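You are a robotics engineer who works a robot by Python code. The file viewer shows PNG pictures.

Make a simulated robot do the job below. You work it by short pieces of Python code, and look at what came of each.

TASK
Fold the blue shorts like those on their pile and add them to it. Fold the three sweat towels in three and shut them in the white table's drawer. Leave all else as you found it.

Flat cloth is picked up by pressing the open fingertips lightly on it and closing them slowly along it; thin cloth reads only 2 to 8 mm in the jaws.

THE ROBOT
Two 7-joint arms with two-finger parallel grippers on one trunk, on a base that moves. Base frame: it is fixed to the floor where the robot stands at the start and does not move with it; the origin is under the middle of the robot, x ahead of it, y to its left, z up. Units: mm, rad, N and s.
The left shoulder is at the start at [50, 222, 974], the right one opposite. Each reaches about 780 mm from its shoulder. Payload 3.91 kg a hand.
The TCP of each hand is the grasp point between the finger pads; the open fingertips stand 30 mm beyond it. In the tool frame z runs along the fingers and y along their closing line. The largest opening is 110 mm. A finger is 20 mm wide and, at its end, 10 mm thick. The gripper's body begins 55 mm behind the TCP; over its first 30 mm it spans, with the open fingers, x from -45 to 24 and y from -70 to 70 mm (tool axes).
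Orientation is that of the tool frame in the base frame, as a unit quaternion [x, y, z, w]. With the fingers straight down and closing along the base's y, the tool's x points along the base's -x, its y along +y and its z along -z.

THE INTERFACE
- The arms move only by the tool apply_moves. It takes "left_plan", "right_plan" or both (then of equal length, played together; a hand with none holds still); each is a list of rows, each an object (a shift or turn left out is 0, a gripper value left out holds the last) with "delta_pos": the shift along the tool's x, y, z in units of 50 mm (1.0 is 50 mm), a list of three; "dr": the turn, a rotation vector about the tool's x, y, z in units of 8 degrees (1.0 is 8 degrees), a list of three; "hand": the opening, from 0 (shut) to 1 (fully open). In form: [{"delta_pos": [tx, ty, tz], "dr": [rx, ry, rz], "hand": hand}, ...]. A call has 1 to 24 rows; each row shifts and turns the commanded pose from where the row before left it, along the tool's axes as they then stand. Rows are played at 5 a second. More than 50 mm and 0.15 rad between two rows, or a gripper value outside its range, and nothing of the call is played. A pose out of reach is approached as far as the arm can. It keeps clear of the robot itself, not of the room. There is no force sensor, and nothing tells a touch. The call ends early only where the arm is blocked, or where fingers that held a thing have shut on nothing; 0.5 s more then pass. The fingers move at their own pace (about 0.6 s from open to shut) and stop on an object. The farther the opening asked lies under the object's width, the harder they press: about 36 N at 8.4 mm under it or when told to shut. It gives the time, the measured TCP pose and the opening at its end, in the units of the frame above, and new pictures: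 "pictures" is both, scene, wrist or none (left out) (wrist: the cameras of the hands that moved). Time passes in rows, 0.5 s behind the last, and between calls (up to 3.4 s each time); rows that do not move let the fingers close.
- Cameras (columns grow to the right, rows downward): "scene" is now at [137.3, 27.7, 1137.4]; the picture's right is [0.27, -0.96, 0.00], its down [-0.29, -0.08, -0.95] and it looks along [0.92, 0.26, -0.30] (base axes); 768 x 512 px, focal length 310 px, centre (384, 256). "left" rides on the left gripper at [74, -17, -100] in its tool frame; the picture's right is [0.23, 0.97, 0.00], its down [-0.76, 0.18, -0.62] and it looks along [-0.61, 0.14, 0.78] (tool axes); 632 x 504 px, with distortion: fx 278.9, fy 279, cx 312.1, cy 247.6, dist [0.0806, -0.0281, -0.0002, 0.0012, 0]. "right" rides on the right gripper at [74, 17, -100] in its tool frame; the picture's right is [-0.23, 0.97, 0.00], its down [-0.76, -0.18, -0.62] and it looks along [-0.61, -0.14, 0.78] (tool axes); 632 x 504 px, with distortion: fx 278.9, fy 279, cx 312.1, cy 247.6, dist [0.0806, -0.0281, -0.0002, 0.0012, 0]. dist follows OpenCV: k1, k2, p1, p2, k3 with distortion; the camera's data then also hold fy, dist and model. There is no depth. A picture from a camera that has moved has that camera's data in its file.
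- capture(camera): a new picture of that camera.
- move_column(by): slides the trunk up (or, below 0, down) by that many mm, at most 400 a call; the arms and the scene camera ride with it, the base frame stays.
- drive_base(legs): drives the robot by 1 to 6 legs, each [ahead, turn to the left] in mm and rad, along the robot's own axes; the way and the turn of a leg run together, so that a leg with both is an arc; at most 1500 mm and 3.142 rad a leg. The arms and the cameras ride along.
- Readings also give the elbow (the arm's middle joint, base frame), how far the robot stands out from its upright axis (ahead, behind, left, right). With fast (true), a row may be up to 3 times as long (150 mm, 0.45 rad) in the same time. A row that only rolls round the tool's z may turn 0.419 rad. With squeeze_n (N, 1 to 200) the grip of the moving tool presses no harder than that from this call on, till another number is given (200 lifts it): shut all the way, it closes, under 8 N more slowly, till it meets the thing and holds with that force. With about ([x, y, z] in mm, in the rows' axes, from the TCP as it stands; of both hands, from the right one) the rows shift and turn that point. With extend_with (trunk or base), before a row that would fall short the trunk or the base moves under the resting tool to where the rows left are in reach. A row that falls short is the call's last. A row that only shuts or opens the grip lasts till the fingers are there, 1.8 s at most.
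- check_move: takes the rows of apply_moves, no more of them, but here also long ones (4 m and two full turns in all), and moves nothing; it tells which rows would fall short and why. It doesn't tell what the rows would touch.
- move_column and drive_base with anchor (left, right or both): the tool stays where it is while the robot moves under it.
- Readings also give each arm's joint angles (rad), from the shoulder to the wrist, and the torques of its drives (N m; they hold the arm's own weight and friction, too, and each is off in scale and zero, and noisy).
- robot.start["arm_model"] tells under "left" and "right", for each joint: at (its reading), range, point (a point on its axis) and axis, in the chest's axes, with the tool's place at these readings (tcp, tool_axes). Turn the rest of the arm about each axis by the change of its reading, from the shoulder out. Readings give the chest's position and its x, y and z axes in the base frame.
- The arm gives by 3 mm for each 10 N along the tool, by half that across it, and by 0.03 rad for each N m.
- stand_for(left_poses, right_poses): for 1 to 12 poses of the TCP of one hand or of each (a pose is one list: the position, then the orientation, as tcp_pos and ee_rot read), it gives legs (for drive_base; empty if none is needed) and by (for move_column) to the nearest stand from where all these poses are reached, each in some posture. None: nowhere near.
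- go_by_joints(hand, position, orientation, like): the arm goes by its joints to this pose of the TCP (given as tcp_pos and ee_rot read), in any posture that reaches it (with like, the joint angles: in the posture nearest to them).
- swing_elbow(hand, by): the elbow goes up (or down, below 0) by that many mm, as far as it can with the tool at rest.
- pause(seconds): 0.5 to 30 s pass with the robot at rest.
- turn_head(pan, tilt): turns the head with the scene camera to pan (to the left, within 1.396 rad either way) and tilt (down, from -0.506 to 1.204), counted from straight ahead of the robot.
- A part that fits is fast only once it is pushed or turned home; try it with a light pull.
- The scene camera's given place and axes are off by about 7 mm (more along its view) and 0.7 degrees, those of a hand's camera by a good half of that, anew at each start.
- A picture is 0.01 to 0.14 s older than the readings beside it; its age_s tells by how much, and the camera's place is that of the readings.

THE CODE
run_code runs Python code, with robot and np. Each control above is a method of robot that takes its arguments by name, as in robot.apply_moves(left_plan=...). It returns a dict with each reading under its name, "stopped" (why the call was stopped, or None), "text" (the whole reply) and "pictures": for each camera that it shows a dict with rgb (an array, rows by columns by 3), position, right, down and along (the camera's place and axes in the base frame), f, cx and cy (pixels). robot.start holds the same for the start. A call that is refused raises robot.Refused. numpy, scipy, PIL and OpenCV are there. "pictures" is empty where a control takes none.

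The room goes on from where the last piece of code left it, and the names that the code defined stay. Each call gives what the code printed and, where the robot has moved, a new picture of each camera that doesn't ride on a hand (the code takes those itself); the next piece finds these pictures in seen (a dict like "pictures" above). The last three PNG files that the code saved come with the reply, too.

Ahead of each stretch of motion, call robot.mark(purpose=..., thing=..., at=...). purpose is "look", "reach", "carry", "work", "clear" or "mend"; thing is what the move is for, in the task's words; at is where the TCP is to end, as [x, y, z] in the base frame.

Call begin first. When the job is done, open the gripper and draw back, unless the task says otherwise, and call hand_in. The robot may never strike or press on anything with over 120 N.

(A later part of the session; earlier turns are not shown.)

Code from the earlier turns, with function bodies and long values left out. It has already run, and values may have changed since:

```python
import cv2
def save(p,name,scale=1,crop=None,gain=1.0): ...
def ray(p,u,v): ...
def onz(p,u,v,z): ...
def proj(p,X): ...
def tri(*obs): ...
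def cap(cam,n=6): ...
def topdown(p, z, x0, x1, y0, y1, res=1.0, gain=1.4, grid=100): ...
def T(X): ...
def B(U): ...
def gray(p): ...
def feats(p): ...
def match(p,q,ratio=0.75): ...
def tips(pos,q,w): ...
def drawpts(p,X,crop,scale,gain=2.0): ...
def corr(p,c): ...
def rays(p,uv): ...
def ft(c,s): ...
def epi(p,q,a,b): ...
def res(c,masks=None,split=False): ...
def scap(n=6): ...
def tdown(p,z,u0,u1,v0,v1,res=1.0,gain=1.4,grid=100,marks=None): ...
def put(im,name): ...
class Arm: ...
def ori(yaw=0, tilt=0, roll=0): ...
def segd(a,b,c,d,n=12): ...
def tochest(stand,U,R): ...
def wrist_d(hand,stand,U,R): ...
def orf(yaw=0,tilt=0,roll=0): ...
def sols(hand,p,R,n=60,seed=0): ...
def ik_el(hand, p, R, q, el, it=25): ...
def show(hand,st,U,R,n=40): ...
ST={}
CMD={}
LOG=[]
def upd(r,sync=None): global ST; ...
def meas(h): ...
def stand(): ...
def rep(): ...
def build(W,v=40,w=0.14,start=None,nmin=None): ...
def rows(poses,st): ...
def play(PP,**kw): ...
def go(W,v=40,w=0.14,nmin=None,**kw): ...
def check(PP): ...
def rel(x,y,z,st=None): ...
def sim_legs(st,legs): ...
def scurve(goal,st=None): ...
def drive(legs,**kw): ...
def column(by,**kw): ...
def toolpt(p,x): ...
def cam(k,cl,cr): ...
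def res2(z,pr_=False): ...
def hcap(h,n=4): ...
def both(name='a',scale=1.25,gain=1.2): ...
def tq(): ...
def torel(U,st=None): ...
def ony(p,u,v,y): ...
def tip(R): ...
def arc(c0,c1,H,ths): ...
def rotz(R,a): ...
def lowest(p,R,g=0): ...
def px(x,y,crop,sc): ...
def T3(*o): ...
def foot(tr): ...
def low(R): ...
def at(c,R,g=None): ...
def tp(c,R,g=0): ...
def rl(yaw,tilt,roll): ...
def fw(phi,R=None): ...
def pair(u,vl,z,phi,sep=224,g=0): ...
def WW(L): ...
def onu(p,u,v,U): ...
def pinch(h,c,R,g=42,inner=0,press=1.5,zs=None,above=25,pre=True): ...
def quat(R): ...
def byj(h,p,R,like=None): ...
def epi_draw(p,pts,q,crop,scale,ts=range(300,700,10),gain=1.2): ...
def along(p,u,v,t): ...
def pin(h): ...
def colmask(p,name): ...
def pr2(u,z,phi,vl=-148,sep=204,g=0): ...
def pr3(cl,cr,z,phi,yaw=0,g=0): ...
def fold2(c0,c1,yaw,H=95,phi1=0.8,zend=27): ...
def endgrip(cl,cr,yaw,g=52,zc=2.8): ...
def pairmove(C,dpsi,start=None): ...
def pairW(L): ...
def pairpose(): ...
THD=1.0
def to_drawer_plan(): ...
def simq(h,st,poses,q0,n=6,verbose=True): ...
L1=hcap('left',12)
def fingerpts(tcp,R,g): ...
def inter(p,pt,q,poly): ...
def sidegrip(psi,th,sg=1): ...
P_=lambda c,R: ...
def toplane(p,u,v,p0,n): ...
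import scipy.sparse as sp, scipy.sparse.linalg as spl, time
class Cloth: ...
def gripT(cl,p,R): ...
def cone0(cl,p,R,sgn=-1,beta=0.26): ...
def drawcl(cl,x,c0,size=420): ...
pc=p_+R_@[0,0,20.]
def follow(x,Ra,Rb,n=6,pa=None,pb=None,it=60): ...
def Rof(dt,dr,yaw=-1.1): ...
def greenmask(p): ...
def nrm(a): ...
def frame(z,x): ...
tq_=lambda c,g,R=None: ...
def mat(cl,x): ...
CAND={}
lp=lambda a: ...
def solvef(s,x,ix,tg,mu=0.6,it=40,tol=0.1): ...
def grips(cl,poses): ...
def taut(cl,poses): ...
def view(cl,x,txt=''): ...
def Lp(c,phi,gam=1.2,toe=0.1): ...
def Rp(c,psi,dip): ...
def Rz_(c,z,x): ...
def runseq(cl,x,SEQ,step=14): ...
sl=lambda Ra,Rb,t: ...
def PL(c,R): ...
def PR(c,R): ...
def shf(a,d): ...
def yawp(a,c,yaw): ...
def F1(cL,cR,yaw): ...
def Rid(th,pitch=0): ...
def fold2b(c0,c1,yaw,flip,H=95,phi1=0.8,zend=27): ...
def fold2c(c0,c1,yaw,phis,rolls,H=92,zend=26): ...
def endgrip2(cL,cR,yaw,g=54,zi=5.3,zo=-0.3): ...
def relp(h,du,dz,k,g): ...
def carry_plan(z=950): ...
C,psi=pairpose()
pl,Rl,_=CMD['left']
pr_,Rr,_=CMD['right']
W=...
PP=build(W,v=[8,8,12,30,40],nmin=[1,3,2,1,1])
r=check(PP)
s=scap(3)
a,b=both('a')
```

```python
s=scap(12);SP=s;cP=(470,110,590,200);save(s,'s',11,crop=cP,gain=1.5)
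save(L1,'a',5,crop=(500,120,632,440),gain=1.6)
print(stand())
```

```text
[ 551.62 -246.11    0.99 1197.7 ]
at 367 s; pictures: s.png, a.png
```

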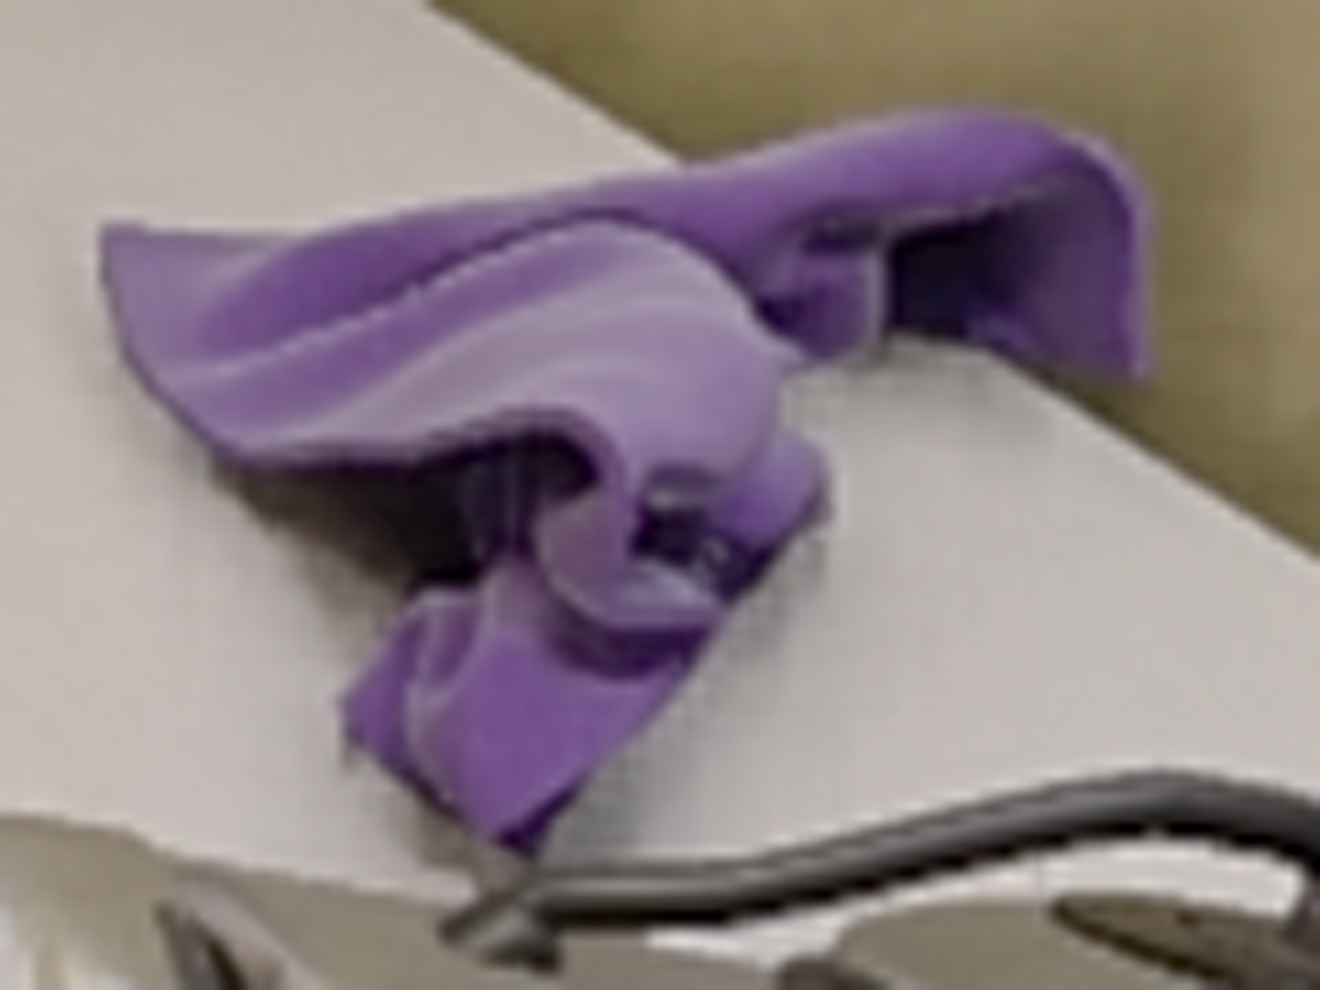

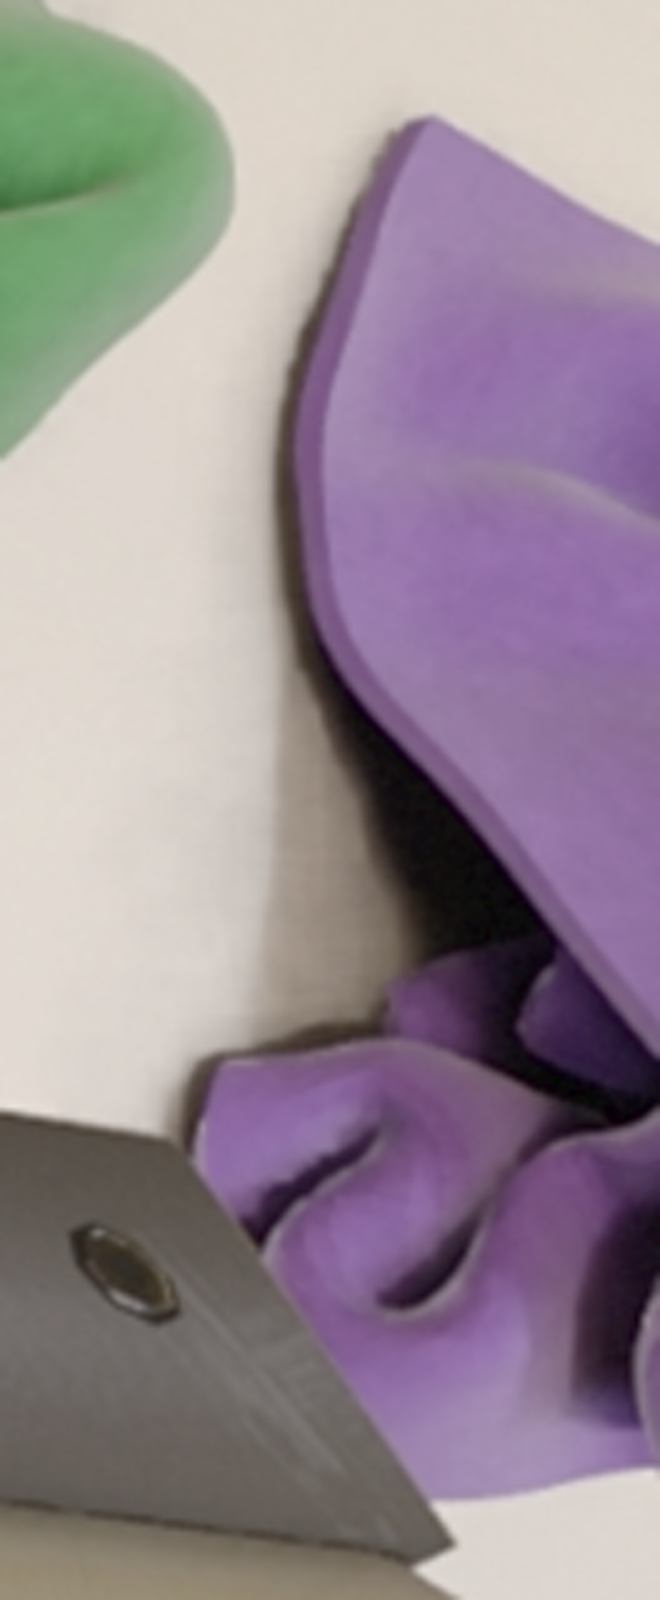

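```python
import re
seen_=set()
for t in LOG:
    m1=re.search(r'stands out[^\n]*',t);m2=re.search(r'chest position[^\n]*',t)
    if m1 and m2:
        k=m1.group(0)[:90]
        if k not in seen_: seen_.add(k)
print([k for k in ST.keys()])
robot.mark(purpose='reach',thing='purple sweat towel',at=B([1160,150,920]).tolist())
drive([[0,-float(stand()[2])]])
upd(robot.turn_head(pan=0.3,tilt=0.5))
Rg=orf(0.55,0.75)
PP=build({'left':[((1160,150,925),Rg,42)]},v=35,w=0.135);r=check(PP)
if 'every row' in r['text']: play(PP);rep()
LP1=hcap('left',8);save(LP1,'a',2,gain=1.4)
```

```text
['stopped', 'text', 't', 'left_tcp_pos', 'left_ee_rot', 'left_grip_width', 'left_joint angles', 'left_joint torques', 'left_elbow', 'right_tcp_pos', 'right_ee_rot', 'right_grip_width', 'right_joint angles', 'right_joint torques', 'right_elbow', "left joints allow a turn about the tool's z of", "right joints allow a turn about the tool's z of", 'trunk travel left (down, up)', 'robot x, y, heading', 'stands out', 'chest position', 'chest axes', 'head pan, tilt', 'pictures']
t 369.7 stopped None stand [ 549.83 -249.02   -0.02 1197.7 ]
  left [1075.    23.3  913.5] err [0. 0. 0.] rot err 0.000 grip 42.9 q [ 1.27  0.74 -1.38  1.24  1.47 -1.54 -0.51] el [ 833.  156. 1132.]
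  right [ 898.5 -140.9  913.9] err [0. 0. 0.] rot err 0.000 grip 43.2 q [ 1.07 -0.06 -1.42  1.62 -2.18  1.69  2.57] el [ 861. -438. 1059.]
14 rows: every row is in reach
t 374.2 stopped None stand [ 549.83 -249.02   -0.02 1196.8 ]
  left [1160.1  149.6  925. ] err [ 0.1 -0.4  0. ] rot err 0.003 grip 42.9 q [ 1.38  0.93 -1.74  1.4   0.72 -0.98 -1.72] el [ 802.  195. 1158.]
  right [ 898.6 -141.1  914.1] err [ 0.1 -0.2  0.2] rot err 0.000 grip 43.2 q [ 1.07 -0.06 -1.42  1.62 -2.18  1.7   2.57] el [ 861. -438. 1058.]
at 374 s; pictures: scene, a.png
```

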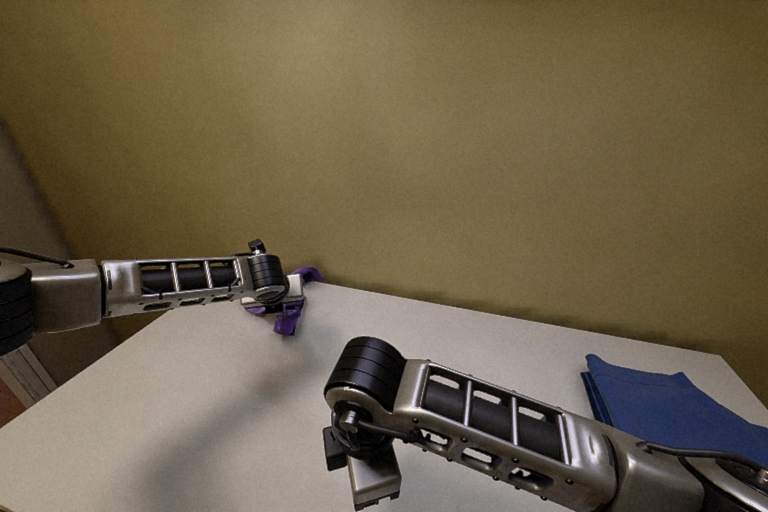

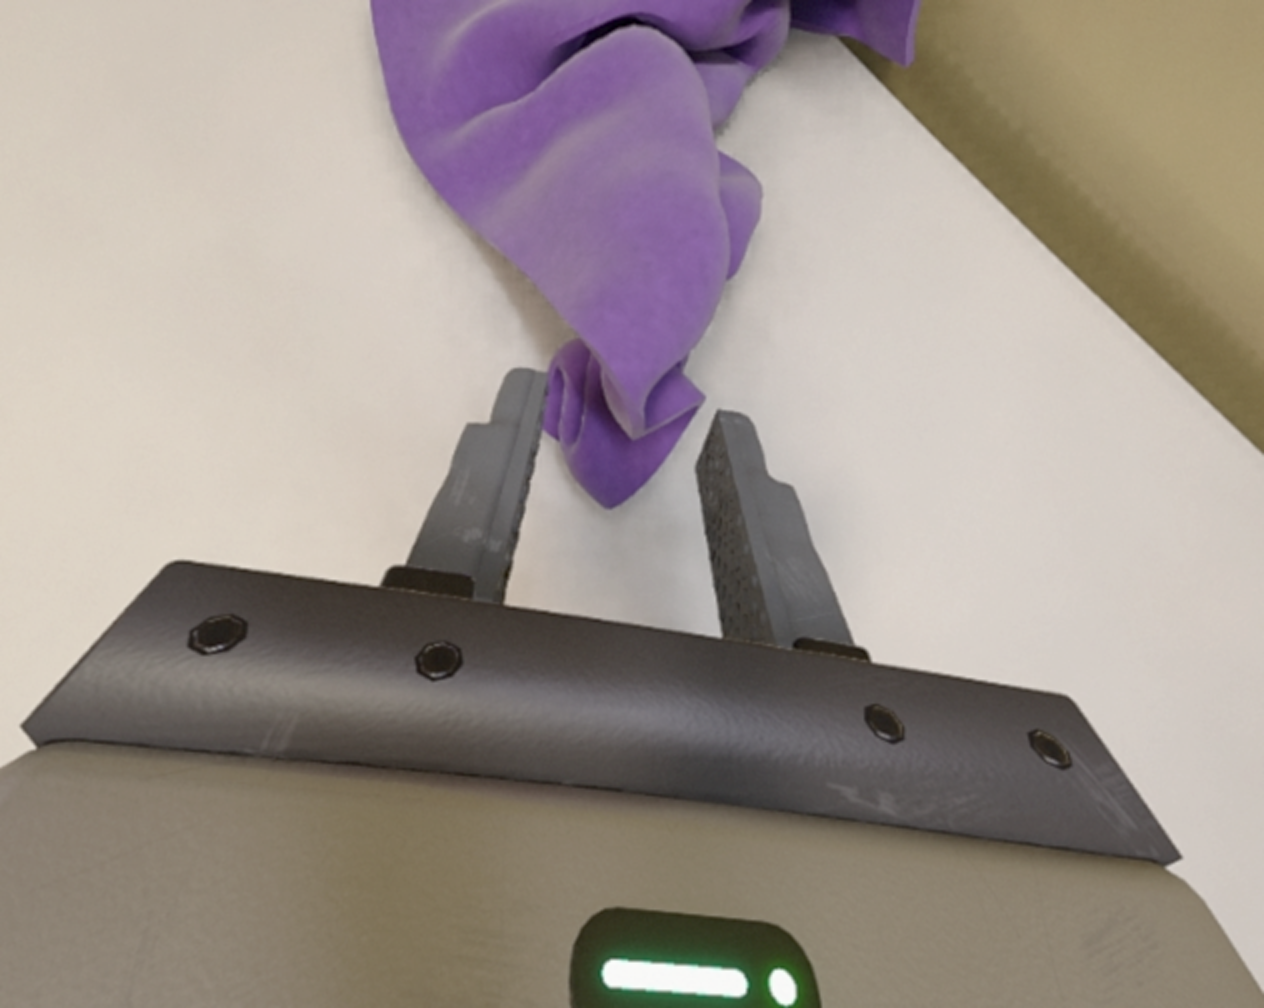

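```python
cQ=(255,130,385,265);save(LP1,'a',8,crop=cQ,gain=1.6)
S6=scap(10);cS=(255,285,325,345);save(S6,'s',14,crop=cS,gain=1.8)
print('P4',T3((LP1,*px(705,397,(0,0),2)),(SP,*px(722,608,cP,11))))
polyS=[px(*q,cP,11) for q in[(105,228),(125,350),(225,455),(400,455),(480,420),(560,410),(605,450),(600,480),(545,520),(540,570),(590,620),(660,630),(722,608)]]
P=[np.array([1263,358,806.])]
for pt,sl_ in(((375,40),(0,3)),((405,150),(1,4)),((470,220),(2,5)),((540,300),(3,6)),((595,355),(4,7)),((612,400),(7,10)),((635,437),(8,12)),((670,420),(9,13))):
    X,e=inter(LP1,px(*pt,(0,0),2),SP,polyS[sl_[0]:sl_[1]]);print(pt,X,e);P.append(X)
P.append(T3((LP1,*px(705,397,(0,0),2)),(SP,*px(722,608,cP,11)))[0]);print('length',np.linalg.norm(np.diff(P,axis=0),axis=1).sum())
print('tip',T3((LP1,*px(610,508,(0,0),2)),(SP,*px(490,835,cP,11))),'P3',T3((LP1,*px(910,66,(0,0),2)),(SP,*px(1142,378,cP,11))),ST['stands out'])
```

```text
P4 (array([1219.5,  145.9,  847.4]), array([0.1, 0.1]))
(375, 40) [1251.4  343.4  804.6] 0.01
(405, 150) [1224.8  303.3  807.5] 0.25
(470, 220) [1221.   265.5  810.1] 0.19
(540, 300) [1202.2  211.4  854.2] 0.03
(595, 355) [1192.1  181.3  882.7] 0.02
(612, 400) [1188.6  169.4  870.6] 0.06
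(635, 437) [1189.6  155.7  850.5] 0.0
(670, 420) [1204.5  150.   845.8] 0.07
length 293.87306272620293
tip (array([1168.4,  143.7,  812.9]), array([0.8, 0.8])) P3 (array([1413.8,  172.5,  814.2]), array([0.4, 0.4])) [640.0, 290.0, 510.0, 290.0]
at 374 s; pictures: a.png, s.png
```

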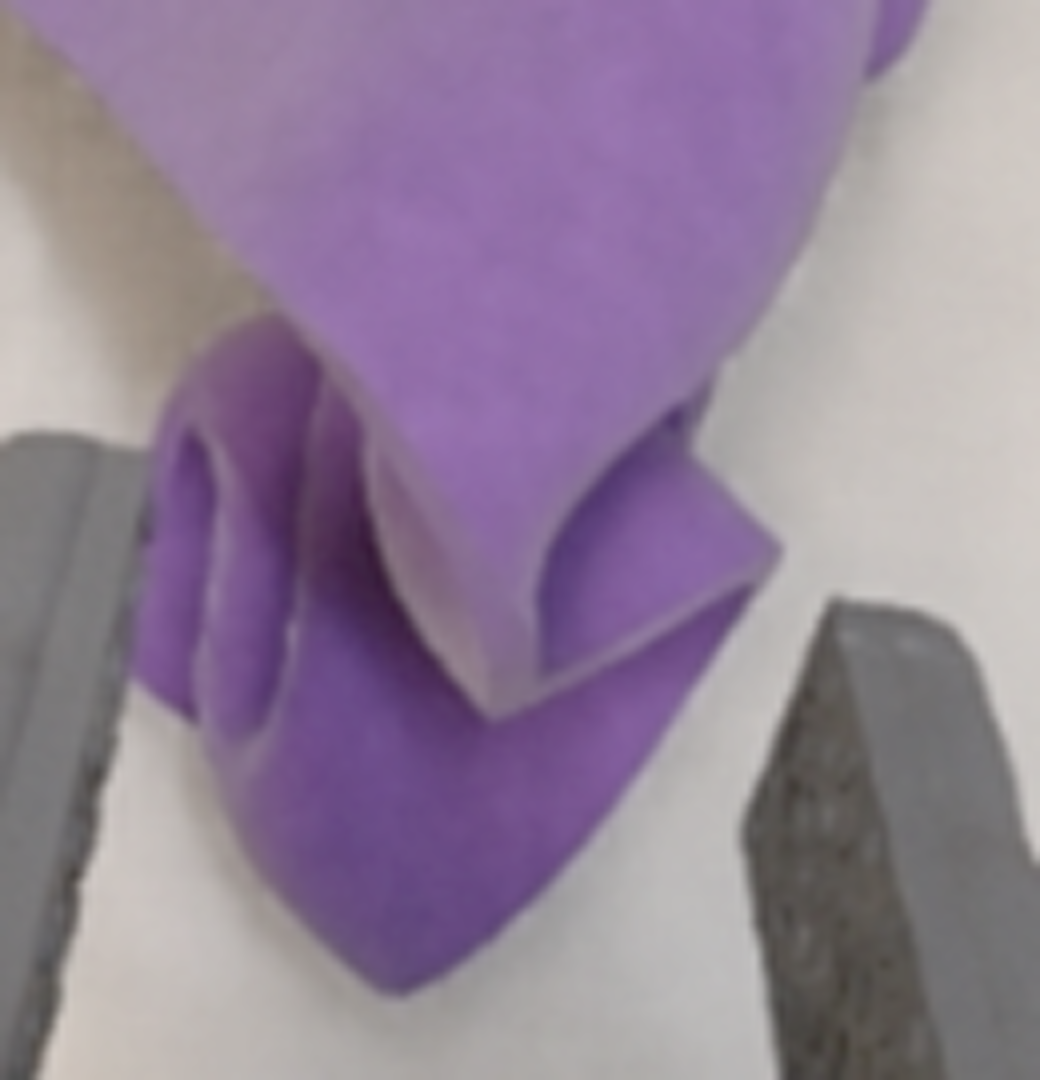

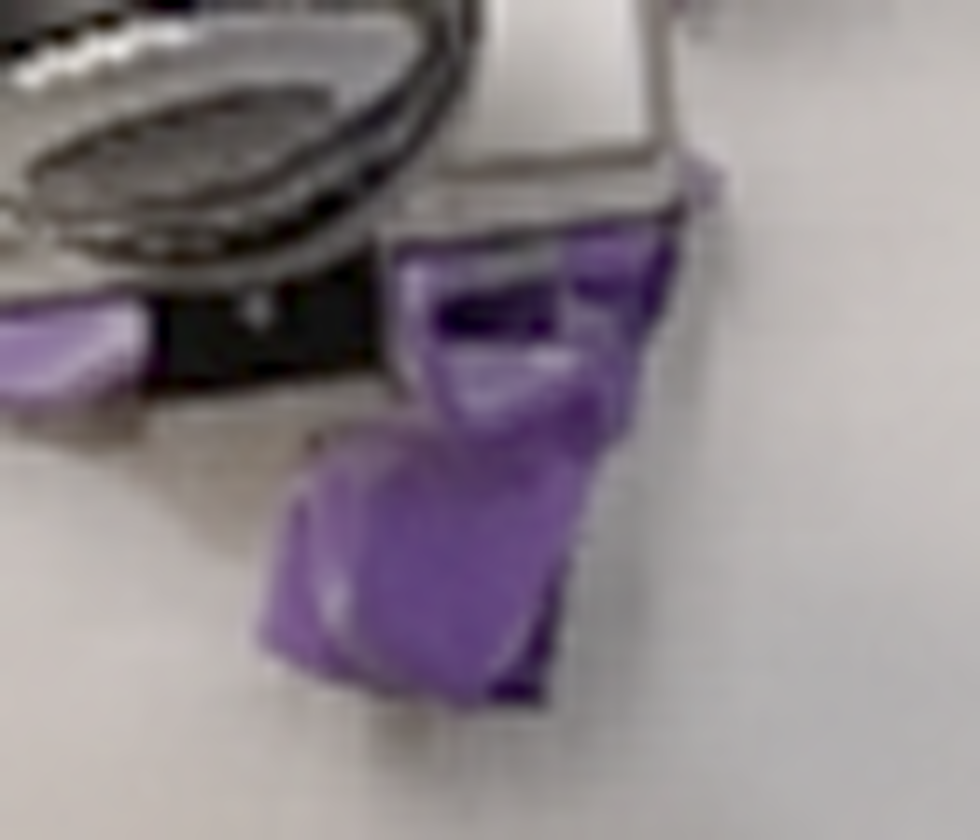

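```python
OBS_D=np.array([1086.3,-187.2,1113.7]);OBS_L=np.array([[1044.3,-171,1093.9],[1001.9,-150.7,1079.4]]);OBS_W=np.array([[1076.1,-172.5,1162.3],[1058.9,-169.9,1097.1],[1046.8,-164.4,1053.9],[1040.4,-158.3,1018.3]])
def dpoly(P,Q):
    d=[]
    for p in P:
        a,b=Q[:-1],Q[1:];t=np.clip(((p-a)*(b-a)).sum(1)/((b-a)**2).sum(1),0,1);d.append(np.linalg.norm(a+t[:,None]*(b-a)-p,axis=1).min())
    return np.round(d)
R5=Rof(0.65,-0.75,-0.85);t0=time.time();ims=[]
for c,ksh,kg in((14,.03,3e5),(10,.03,3e5),(14,.003,3e5),(10,.003,3e5),(14,.03,'w'),(18,.03,'w')):
    c_=Cloth(c,ksh=ksh);ix,tg=gripT(c_,pc-R5@[0,0,20.],R5)
    if kg=='w': ix,tg=ix[:3],tg[:3]
    x=c_.solve(CAND[(0.7,-0.7,-0.7)],ix,tg,it=500);G=x.reshape(c_.ns,c_.nl,3)
    print(c,ksh,kg,'D',G[-1,0].round(),dpoly(OBS_L,G[-1]),dpoly(OBS_W,G[0]),round(time.time()-t0))
    im=drawcl(c_,x,pc,330)
    for P in np.vstack([OBS_D,OBS_L,OBS_W]): cv2.circle(im,(int(165-(P[1]-pc[1])*1.3),int(165-(P[0]-pc[0])*1.3)),3,(0,200,255),-1)
    ims.append(im)
put(np.vstack([np.hstack(ims[:3]),np.hstack(ims[3:])]),'t')
```

```text
14 0.03 300000.0 D [1031. -232. 1142.] [53. 13.] [ 9.  9. 12. 14.] 0
10 0.03 300000.0 D [1042. -223. 1140.] [52. 12.] [ 4.  7. 13. 15.] 1
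14 0.003 300000.0 D [1094. -202. 1121.] [17. 17.] [10. 15. 18. 21.] 2
10 0.003 300000.0 D [1100. -178. 1118.] [16. 18.] [14. 22. 29. 33.] 2
14 0.03 w D [1037. -189. 1101.] [ 8. 34.] [36. 42. 46. 48.] 4
18 0.03 w D [1024. -186. 1102.] [19. 28.] [36. 41. 42. 44.] 5
at 374 s; pictures: t.png
```

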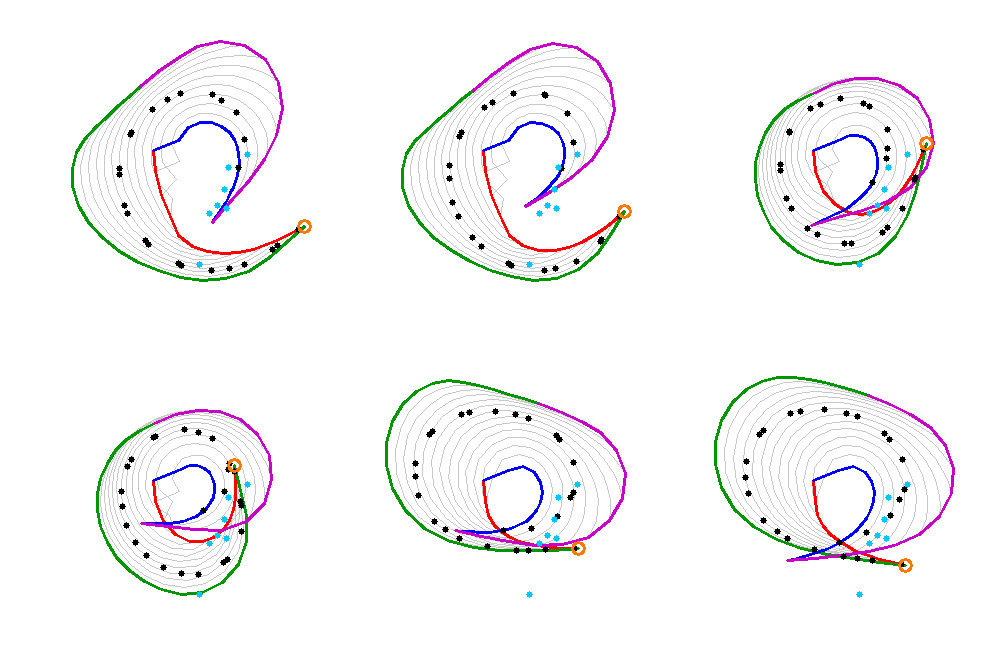

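```python
cl=Cloth(15,ksh=0.005);x5=cl.solve(CAND[(0.7,-0.7,-0.7)],*gripT(cl,pc-R5@[0,0,20.],R5),it=600)
def gap(cl,x):
    near=(cl.uv[:,0]>230)&(cl.uv[:,1]<45);far=(cl.uv[:,0]<130)
    M=mat(cl,x);F=M(np.array([(a,b) for a in np.arange(0,130,6) for b in np.arange(100,450,6)]))
    return np.linalg.norm(x[near][:,None]-F[None],axis=2).min()
rows_=[];XS3={}
for dr in(-0.3,-0.8,-1.3):
    ims=[];x=x5;Ra=R5
    for dt in(0.65,0.95,1.25,1.6):
        Rb=Rof(dt,dr,-0.85);x=follow(x,Ra,Rb,n=2);Ra=Rb;XS3[(dt,dr)]=x
        im=drawcl(cl,x,pc,330);cv2.putText(im,'dt %.2f dr %.1f gap %.0f zD %.0f'%(dt,dr,gap(cl,x),x[cl.I(cl.ns-1,0),2]),(5,15),0,0.5,(0,0,0),1);ims.append(im)
    rows_.append(np.hstack(ims))
put(np.vstack(rows_),'t')
```

```text
at 374 s; pictures: t.png
```

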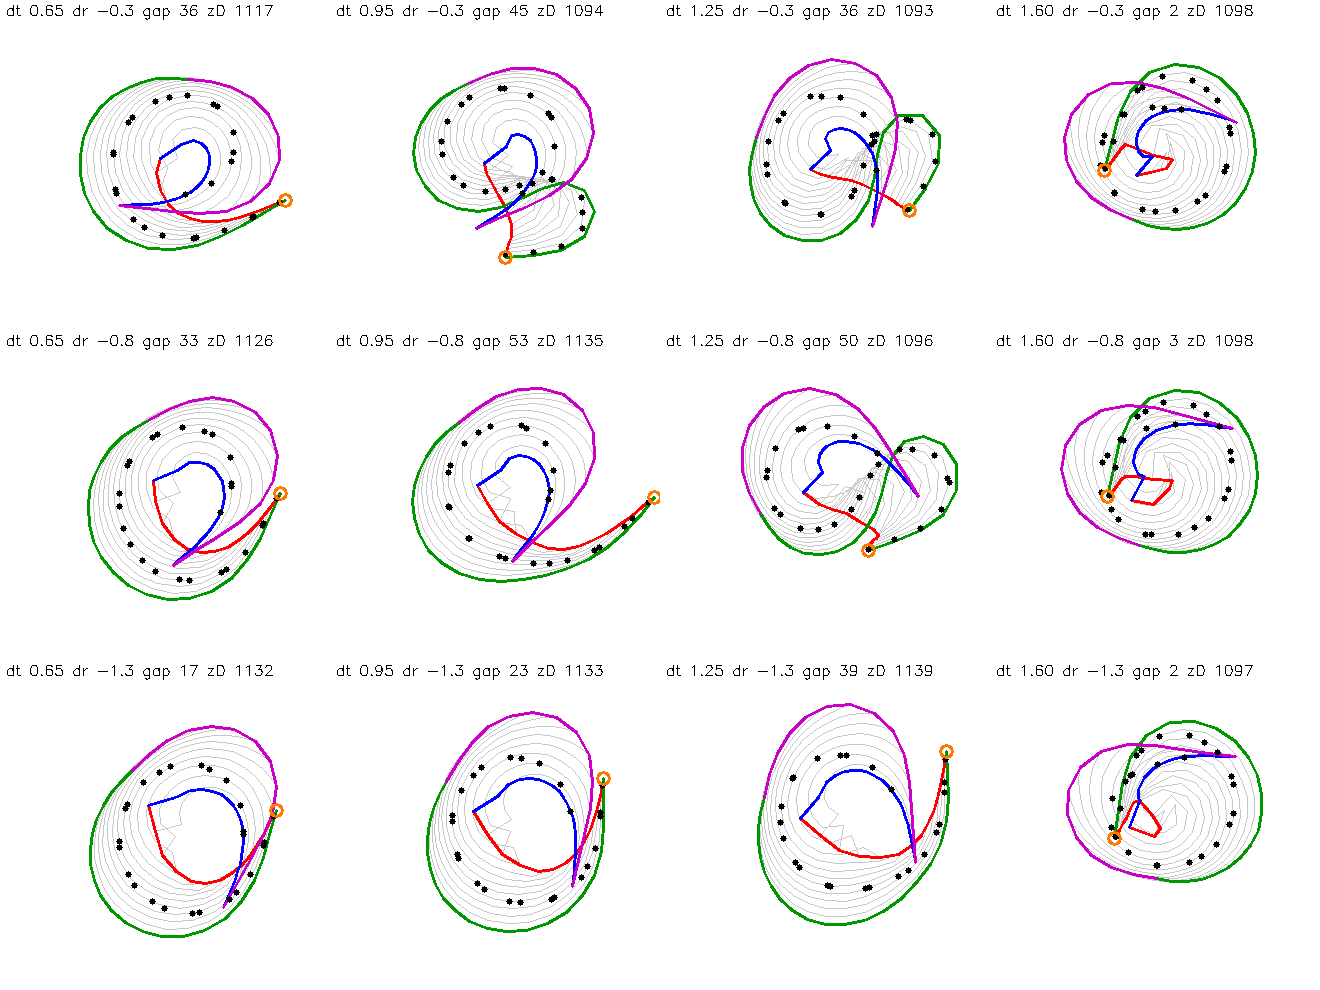

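```python
P4=np.array([1219.5,145.9,847.4]);dS4=nrm([-.95,.32,.05]);dL4=nrm([.32,.95,0])
hd=0.98;tl=1.14
f4=np.array([np.sin(tl)*np.cos(hd),np.sin(tl)*np.sin(hd),-np.cos(tl)]);R4=frame(f4,[-np.sin(hd),np.cos(hd),0])
Q4_=P4+12*dS4+17*dL4+[0,0,-1.5]
t4=lambda c,g:(np.array(c,float)-30*f4,R4,g)
print(lowest(*t4(Q4_,20)),wrist_d('left',stand(),Q4_-30*f4,R4)[0])
W={'left':[(np.array([1165,125,905.]),sl(CMD['left'][1],R4,0.6),30),t4(Q4_-42*f4,20)]}
simq('left',stand(),[w[:2] for w in W['left']]+[t4(Q4_,0)[:2]],ST['left_joint angles'])
check(build({'left':W['left']+[t4(Q4_,20)]},v=20,w=0.13))
PP=build(W,v=20,w=0.13);print(min(min(lowest(*p)) for p in PP['left']))
robot.mark(purpose='reach',thing='purple sweat towel',at=B(Q4_-30*f4).tolist())
play(PP);rep()
LP2=hcap('left',8);put(drawpts(LP2,np.vstack([fingerpts(Q4_-30*f4,R4,20),B(P4)]),(150,60,500,330),4,1.6),'a')
```

```text
(np.float64(828.3), np.float64(818.4), np.float64(860.3)) 562.0847520057177
  left [1165.  125.  905.] q [ 1.12  0.76 -1.53  1.35  0.17 -1.24 -0.4 ] err 0.000 el [ 256.  414. -100.] wd 483
  left [1177.  112.  877.] q [ 1.01  0.49 -1.37  0.99  0.02 -1.39  0.28] err 0.000 el [ 283.  344. -141.] wd 535
  left [1198.  143.  859.] q [ 1.02  0.41 -1.37  0.72  0.01 -1.19  0.27] err 0.001 el [ 292.  324. -143.] wd 562
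17 rows: every row is in reach
835.9
t 377.6 stopped None stand [ 549.83 -249.02   -0.02 1197.7 ]
  left [1177.6  111.6  876.2] err [ 0.5  0.1 -0.4] rot err 0.008 grip 21.3 q [ 1.    0.48 -1.35  1.    0.   -1.4   0.27] el [ 840.   90. 1054.]
  right [ 898.6 -141.2  914.1] err [ 0.1 -0.3  0.2] rot err 0.000 grip 43.2 q [ 1.07 -0.06 -1.42  1.62 -2.18  1.69  2.57] el [ 861. -438. 1059.]
at 378 s; pictures: scene, a.png
```

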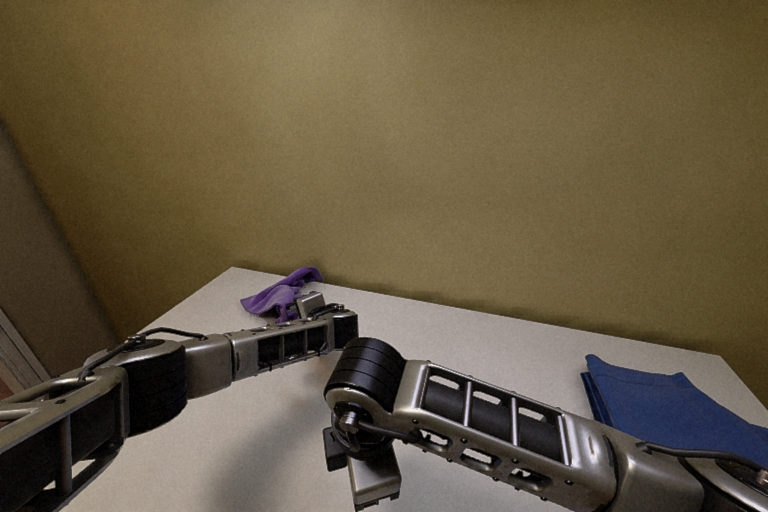

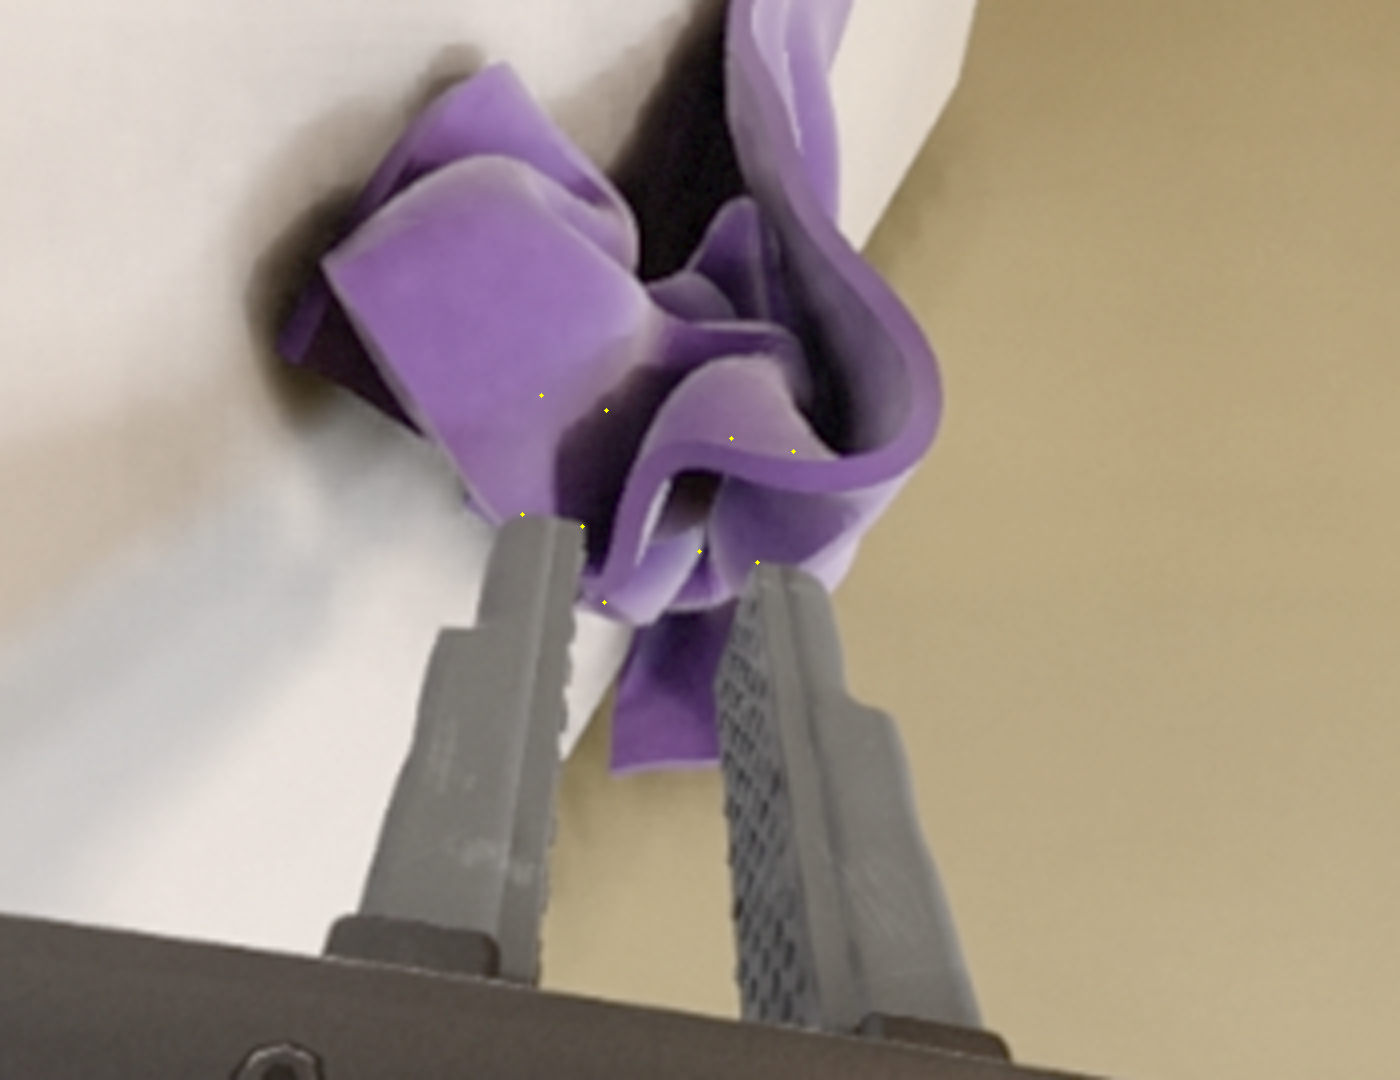

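```python
cR=(150,60,500,330);tcp4=Q4_-30*f4
tool=lambda X:(R4.T@(np.array(X)-tcp4)).round(1)
X,e=T3((LP2,*px(612,597,cR,4)),(LP1,*px(782,548,cQ,8)));print('corner',X,e,tool(X))
poly=[px(*q,cQ,8) for q in[(782,548),(640,635),(540,690),(492,718),(500,650),(490,560),(440,480),(380,400)]]
for pt,k in(((625,540),(0,2)),((645,485),(0,3)),((690,457),(1,4)),((750,468),(2,6)),((830,475),(3,7)),((905,445),(4,8))):
    X,e=inter(LP2,px(*pt,cR,4),LP1,poly[k[0]:k[1]]);print(pt,X,e,tool(X))
poly=[px(*q,cQ,8) for q in[(782,548),(695,455),(680,410)]]
X,e=inter(LP2,px(645,622,cR,4),LP1,poly);print('long edge',X,e,tool(X))
poly=[px(*q,cQ,8) for q in[(400,995),(550,885),(680,700),(750,590)]]
for pt in((325,262),(420,410),(495,520)):
    X,e=inter(LP2,px(*pt,cR,4),LP1,poly);print('lower fold',X,e,tool(X))
save(LP2,'a',10,crop=(280,130,400,230),gain=1.8)
```

```text
corner [1219.   146.5  848.5] [0.6 0.6] [-15.3  -3.6  17.3]
(625, 540) [1205.6  150.1  850. ] 0.1 [-2.1 -4.1 12.6]
(645, 485) [1194.7  153.6  852.1] 0.05 [ 8.9 -3.5  8.9]
(690, 457) [1187.3  155.7  858.2] 0.03 [16.2  1.   4.2]
(750, 468) [1184.9  156.   866.8] 0.02 [18.3  8.4 -0.4]
(830, 475) [1191.   163.6  875.4] 0.0 [17.5 20.2  4.8]
(905, 445) [1192.2  173.3  882.4] 0.04 [21.9 30.2  9.8]
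long edge [1217.1  145.6  855.3] 0.95 [-14.2   1.8  12.8]
lower fold [1166.9  145.1  814.1] 2.41 [ 27.2 -47.5   4.3]
lower fold [1179.   141.4  826.7] 0.08 [ 15.1 -34.5   2.3]
lower fold [1200.4  142.1  833.1] 0.02 [ -2.3 -23.5  11. ]
at 378 s; pictures: a.png
```

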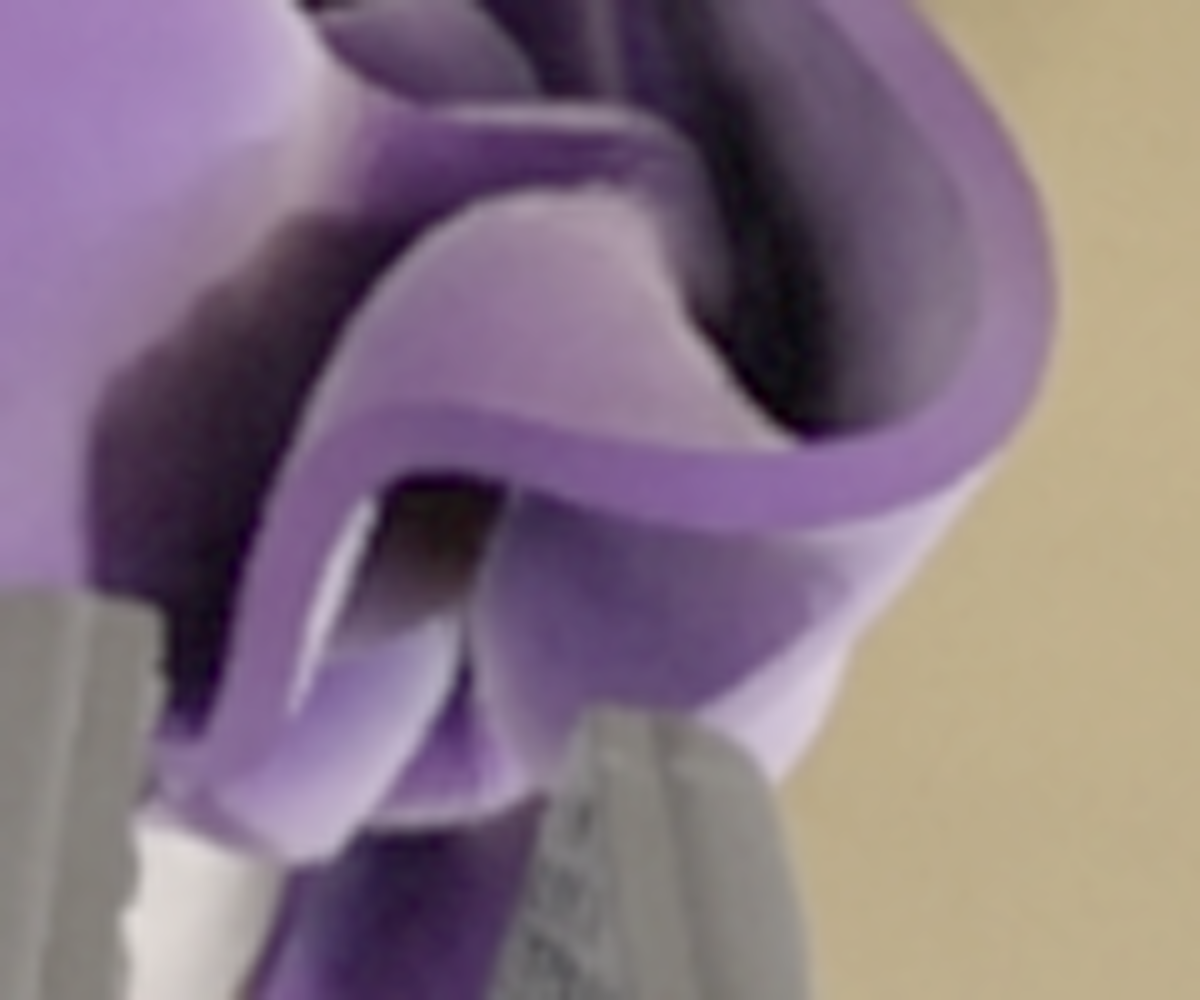

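```python
Qp=Q4_-1.5*R4[:,0]+3*f4-1*R4[:,1]
go({'left':[t4(Qp-22*f4-2*R4[:,1],20),t4(Qp,19),t4(Qp+0.5*f4,0),t4(Qp+[0,0,1],0)]},v=[11,9,8,8],nmin=[1,2,2,2]);rep()
q=hcap('left',3);save(q,'a',4,crop=cR,gain=1.6)
```

```text
t 380.4 stopped None stand [ 549.83 -249.02   -0.02 1197.7 ]
  left [1201.1  144.5  857.5] err [ 0.2  0.3 -0.4] rot err 0.006 grip 2.7 q [ 1.01  0.4  -1.35  0.7  -0.01 -1.19  0.27] el [ 850.   67. 1052.]
  right [ 898.6 -141.2  914. ] err [ 0.1 -0.3  0.1] rot err 0.000 grip 43.2 q [ 1.07 -0.06 -1.42  1.62 -2.18  1.69  2.57] el [ 861. -438. 1059.]
at 381 s; pictures: scene, a.png
```

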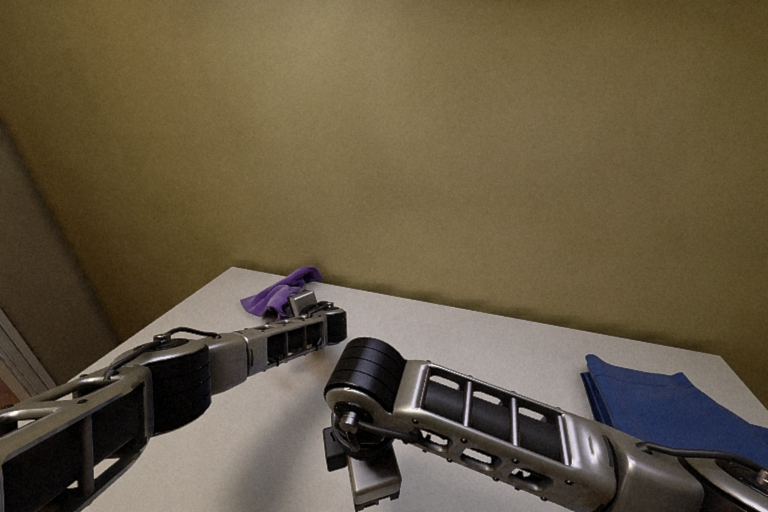

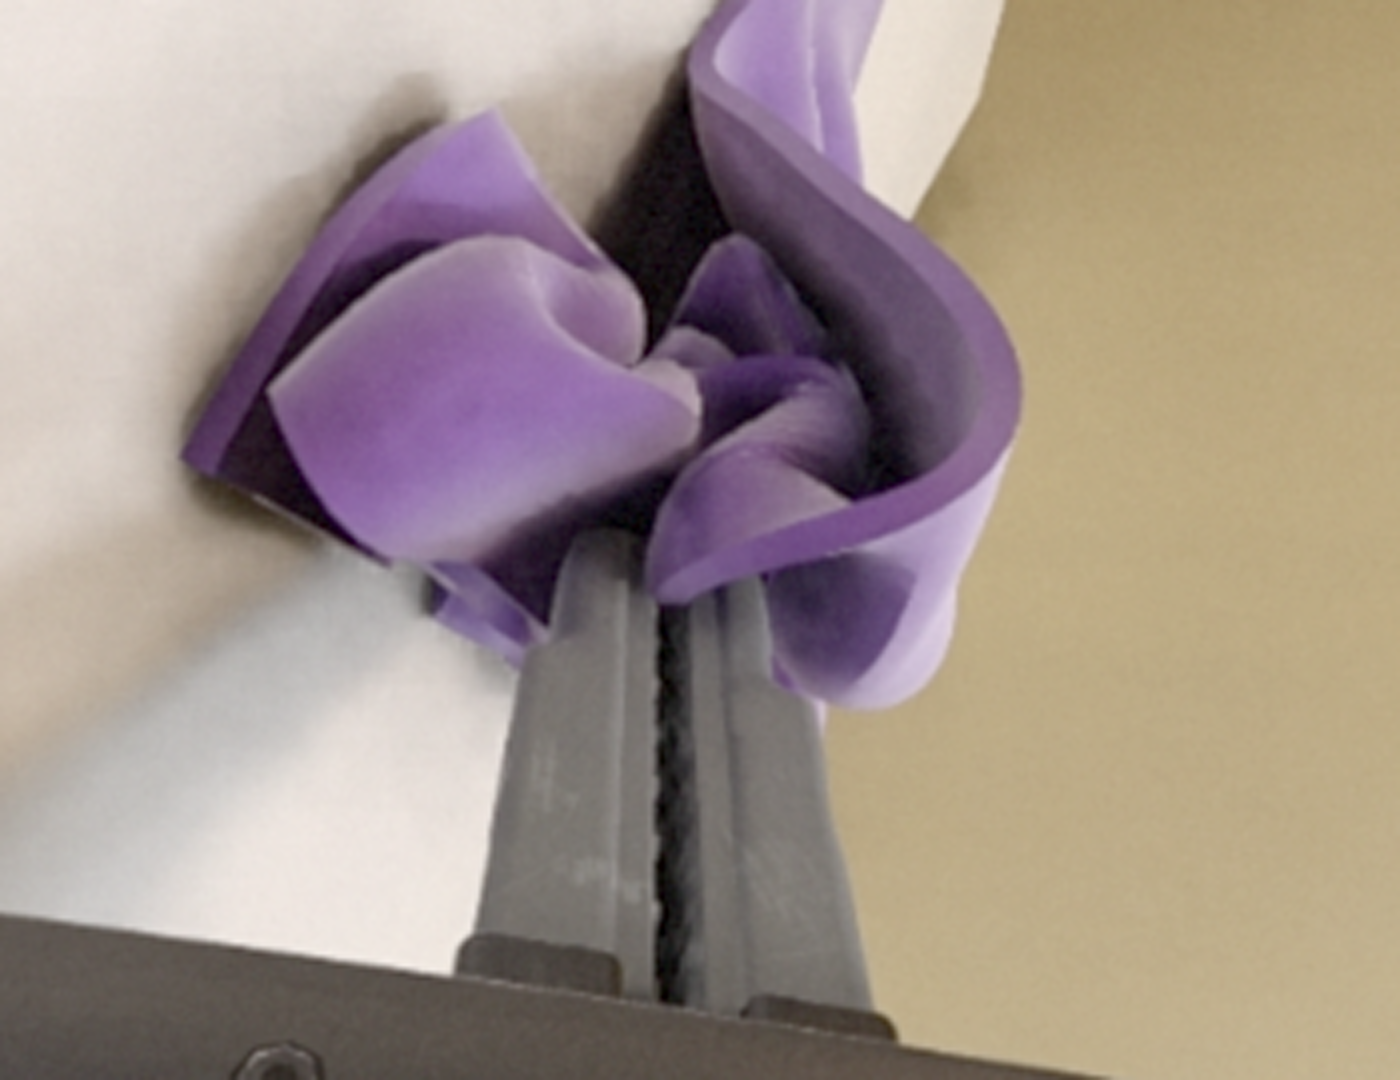

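```python
PLp=lambda c,R:(np.array(c,float)-25*R[:,2],R,0)
Rl0=CMD['left'][1];Rr0=CMD['right'][1];st0=stand()
Rw=frame([0.2,.88,.42],[0,-.43,.9])
for yawf,uf in((-1.45,1050),(-0.8,1080)):
    Rm1=Rof(0.55,0.7,0.1);Rm2=Rof(0.62,-0.1,(0.1+yawf)/2)
    LW=[PLp((1198,152,915),sl(Rl0,Rm1,0.15)),PLp((1150,70,1110),Rm1),PLp((1100,-40,1265),Rm2),PLp((uf,-135,1335),Rof(0.68,-0.7,yawf))]
    print(yawf);simq('left',st0,[w[:2] for w in LW],ST['left_joint angles'],n=12)
RW=[(np.array([905,-165,935.]),sl(Rr0,orf(0.1,0.6),0.25),42),(np.array([950,-300,1000.]),orf(0.1,0.7),42),(np.array([990,-375,1060.]),orf(0.8,1.45),42),(np.array([1000,-370,1085.]),Rw,42)]
simq('right',st0,[w[:2] for w in RW],ST['right_joint angles'],n=12)
```

```text
-1.45
  left [1182.  135.  925.] q [ 1.02  0.68 -1.3   1.23  0.   -1.3   0.29] err 0.000 el [ 260.  394. -124.] wd 501
  left [1125.   68. 1109.] q [ 0.88  1.18 -1.07  1.98 -0.35 -0.85  0.94] err 0.000 el [157. 490. -76.] wd 354
  left [1080.  -25. 1263.] q [ 1.68  1.34 -1.53  1.99  1.05 -0.02  0.7 ] err 0.001 el [138. 507.  10.] wd 352
  left [1044. -111. 1332.] q [ 2.48  0.89 -2.48  1.65  0.8   0.9   1.98] err 0.001 el [184. 445. 146.] wd 426
-0.8
  left [1182.  135.  925.] q [ 1.02  0.68 -1.3   1.23  0.   -1.3   0.29] err 0.000 el [ 260.  394. -124.] wd 501
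  left [1125.   68. 1109.] q [ 0.88  1.18 -1.07  1.98 -0.35 -0.85  0.94] err 0.000 el [157. 490. -76.] wd 354
  left [1077.  -32. 1263.] q [ 1.09  1.2  -0.85  2.19  0.29 -0.63  1.27] err 0.000 el [164. 494. -44.] wd 304
  left [1061. -119. 1332.] q [ 1.3   1.   -0.83  2.07  0.89 -0.53  1.39] err 0.001 el [221. 464. -33.] wd 333
  right [ 905. -165.  935.] q [ 1.17 -0.01 -1.47  1.72 -2.19  1.73  2.37] err 0.000 el [ 325. -198. -114.] wd 412
  right [ 950. -300. 1000.] q [ 1.48  0.48 -1.69  2.26 -2.43  1.57  1.69] err 0.000 el [ 322. -343.  -27.] wd 287
  right [ 990. -375. 1060.] q [ 0.4   1.05 -0.69  2.25 -2.49  0.27  0.4 ] err 0.014 el [ 126. -474. -141.] wd 289
  right [1000. -370. 1085.] q [ 1.01  0.97 -1.47  1.69 -2.62 -0.95  0.82] err 0.001 el [ 208. -456.  -97.] wd 419
at 381 s; pictures: none, as the robot has not moved
```

```python
yawf=-0.9;Rm1=Rof(0.55,0.7,0.1);Rm2=Rof(0.62,-0.1,-0.4)
LW=[PLp((1198,152,915),sl(Rl0,Rm1,0.15)),PLp((1150,70,1110),Rm1),PLp((1105,-40,1265),Rm2),PLp((1080,-130,1338),Rof(0.68,-0.7,yawf))]
PP=build({'left':LW},v=[14,28,30,24],w=0.11);r=check(PP)
if 'every row' in r['text']:
    robot.mark(purpose='reach',thing='purple sweat towel',at=B([1000,-370,1085]).tolist())
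    byj('right',(1000,-370,1085),Rw,like=[0.5,0.8,-0.7,1.7,-0.2,0.8,-1.4])
    PP=build({'left':LW},v=[14,28,30,24],w=0.11)
    robot.mark(purpose='carry',thing='purple sweat towel',at=B(LW[-1][0]).tolist())
    play(PP);rep()
```

```text
30 rows: every row is in reach
Traceback (most recent call last):
  File "code167", line 6, in <module>
    byj('right',(1000,-370,1085),Rw,like=[0.5,0.8,-0.7,1.7,-0.2,0.8,-1.4])
    ~~~^^^^^^^^^^^^^^^^^^^^^^^^^^^^^^^^^^^^^^^^^^^^^^^^^^^^^^^^^^^^^^^^^^^
  File "code65", line 4, in byj
    r=robot.go_by_joints(hand=h,position=B(p).tolist(),orientation=quat(R),**({'like':[float(x) for x in like]} if like is not None else {}));LOG.append(r['text']);upd(r,[h]);rep()
Refused: it found no way there; nothing moved
at 381 s; pictures: scene
```

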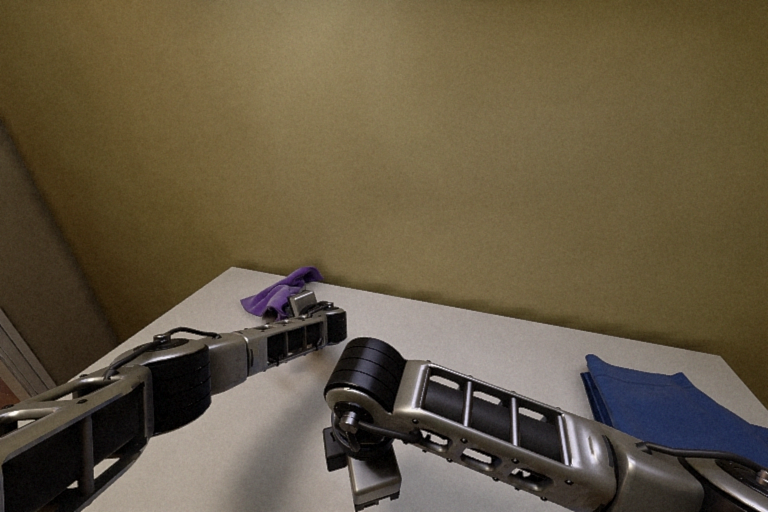

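```python
s=scap(2);R1=hcap('right',2)
save(s,'s',3,crop=(290,50,540,420),gain=1.7);save(R1,'a',2,gain=1.5)
```

```text
at 381 s; pictures: s.png, a.png
```

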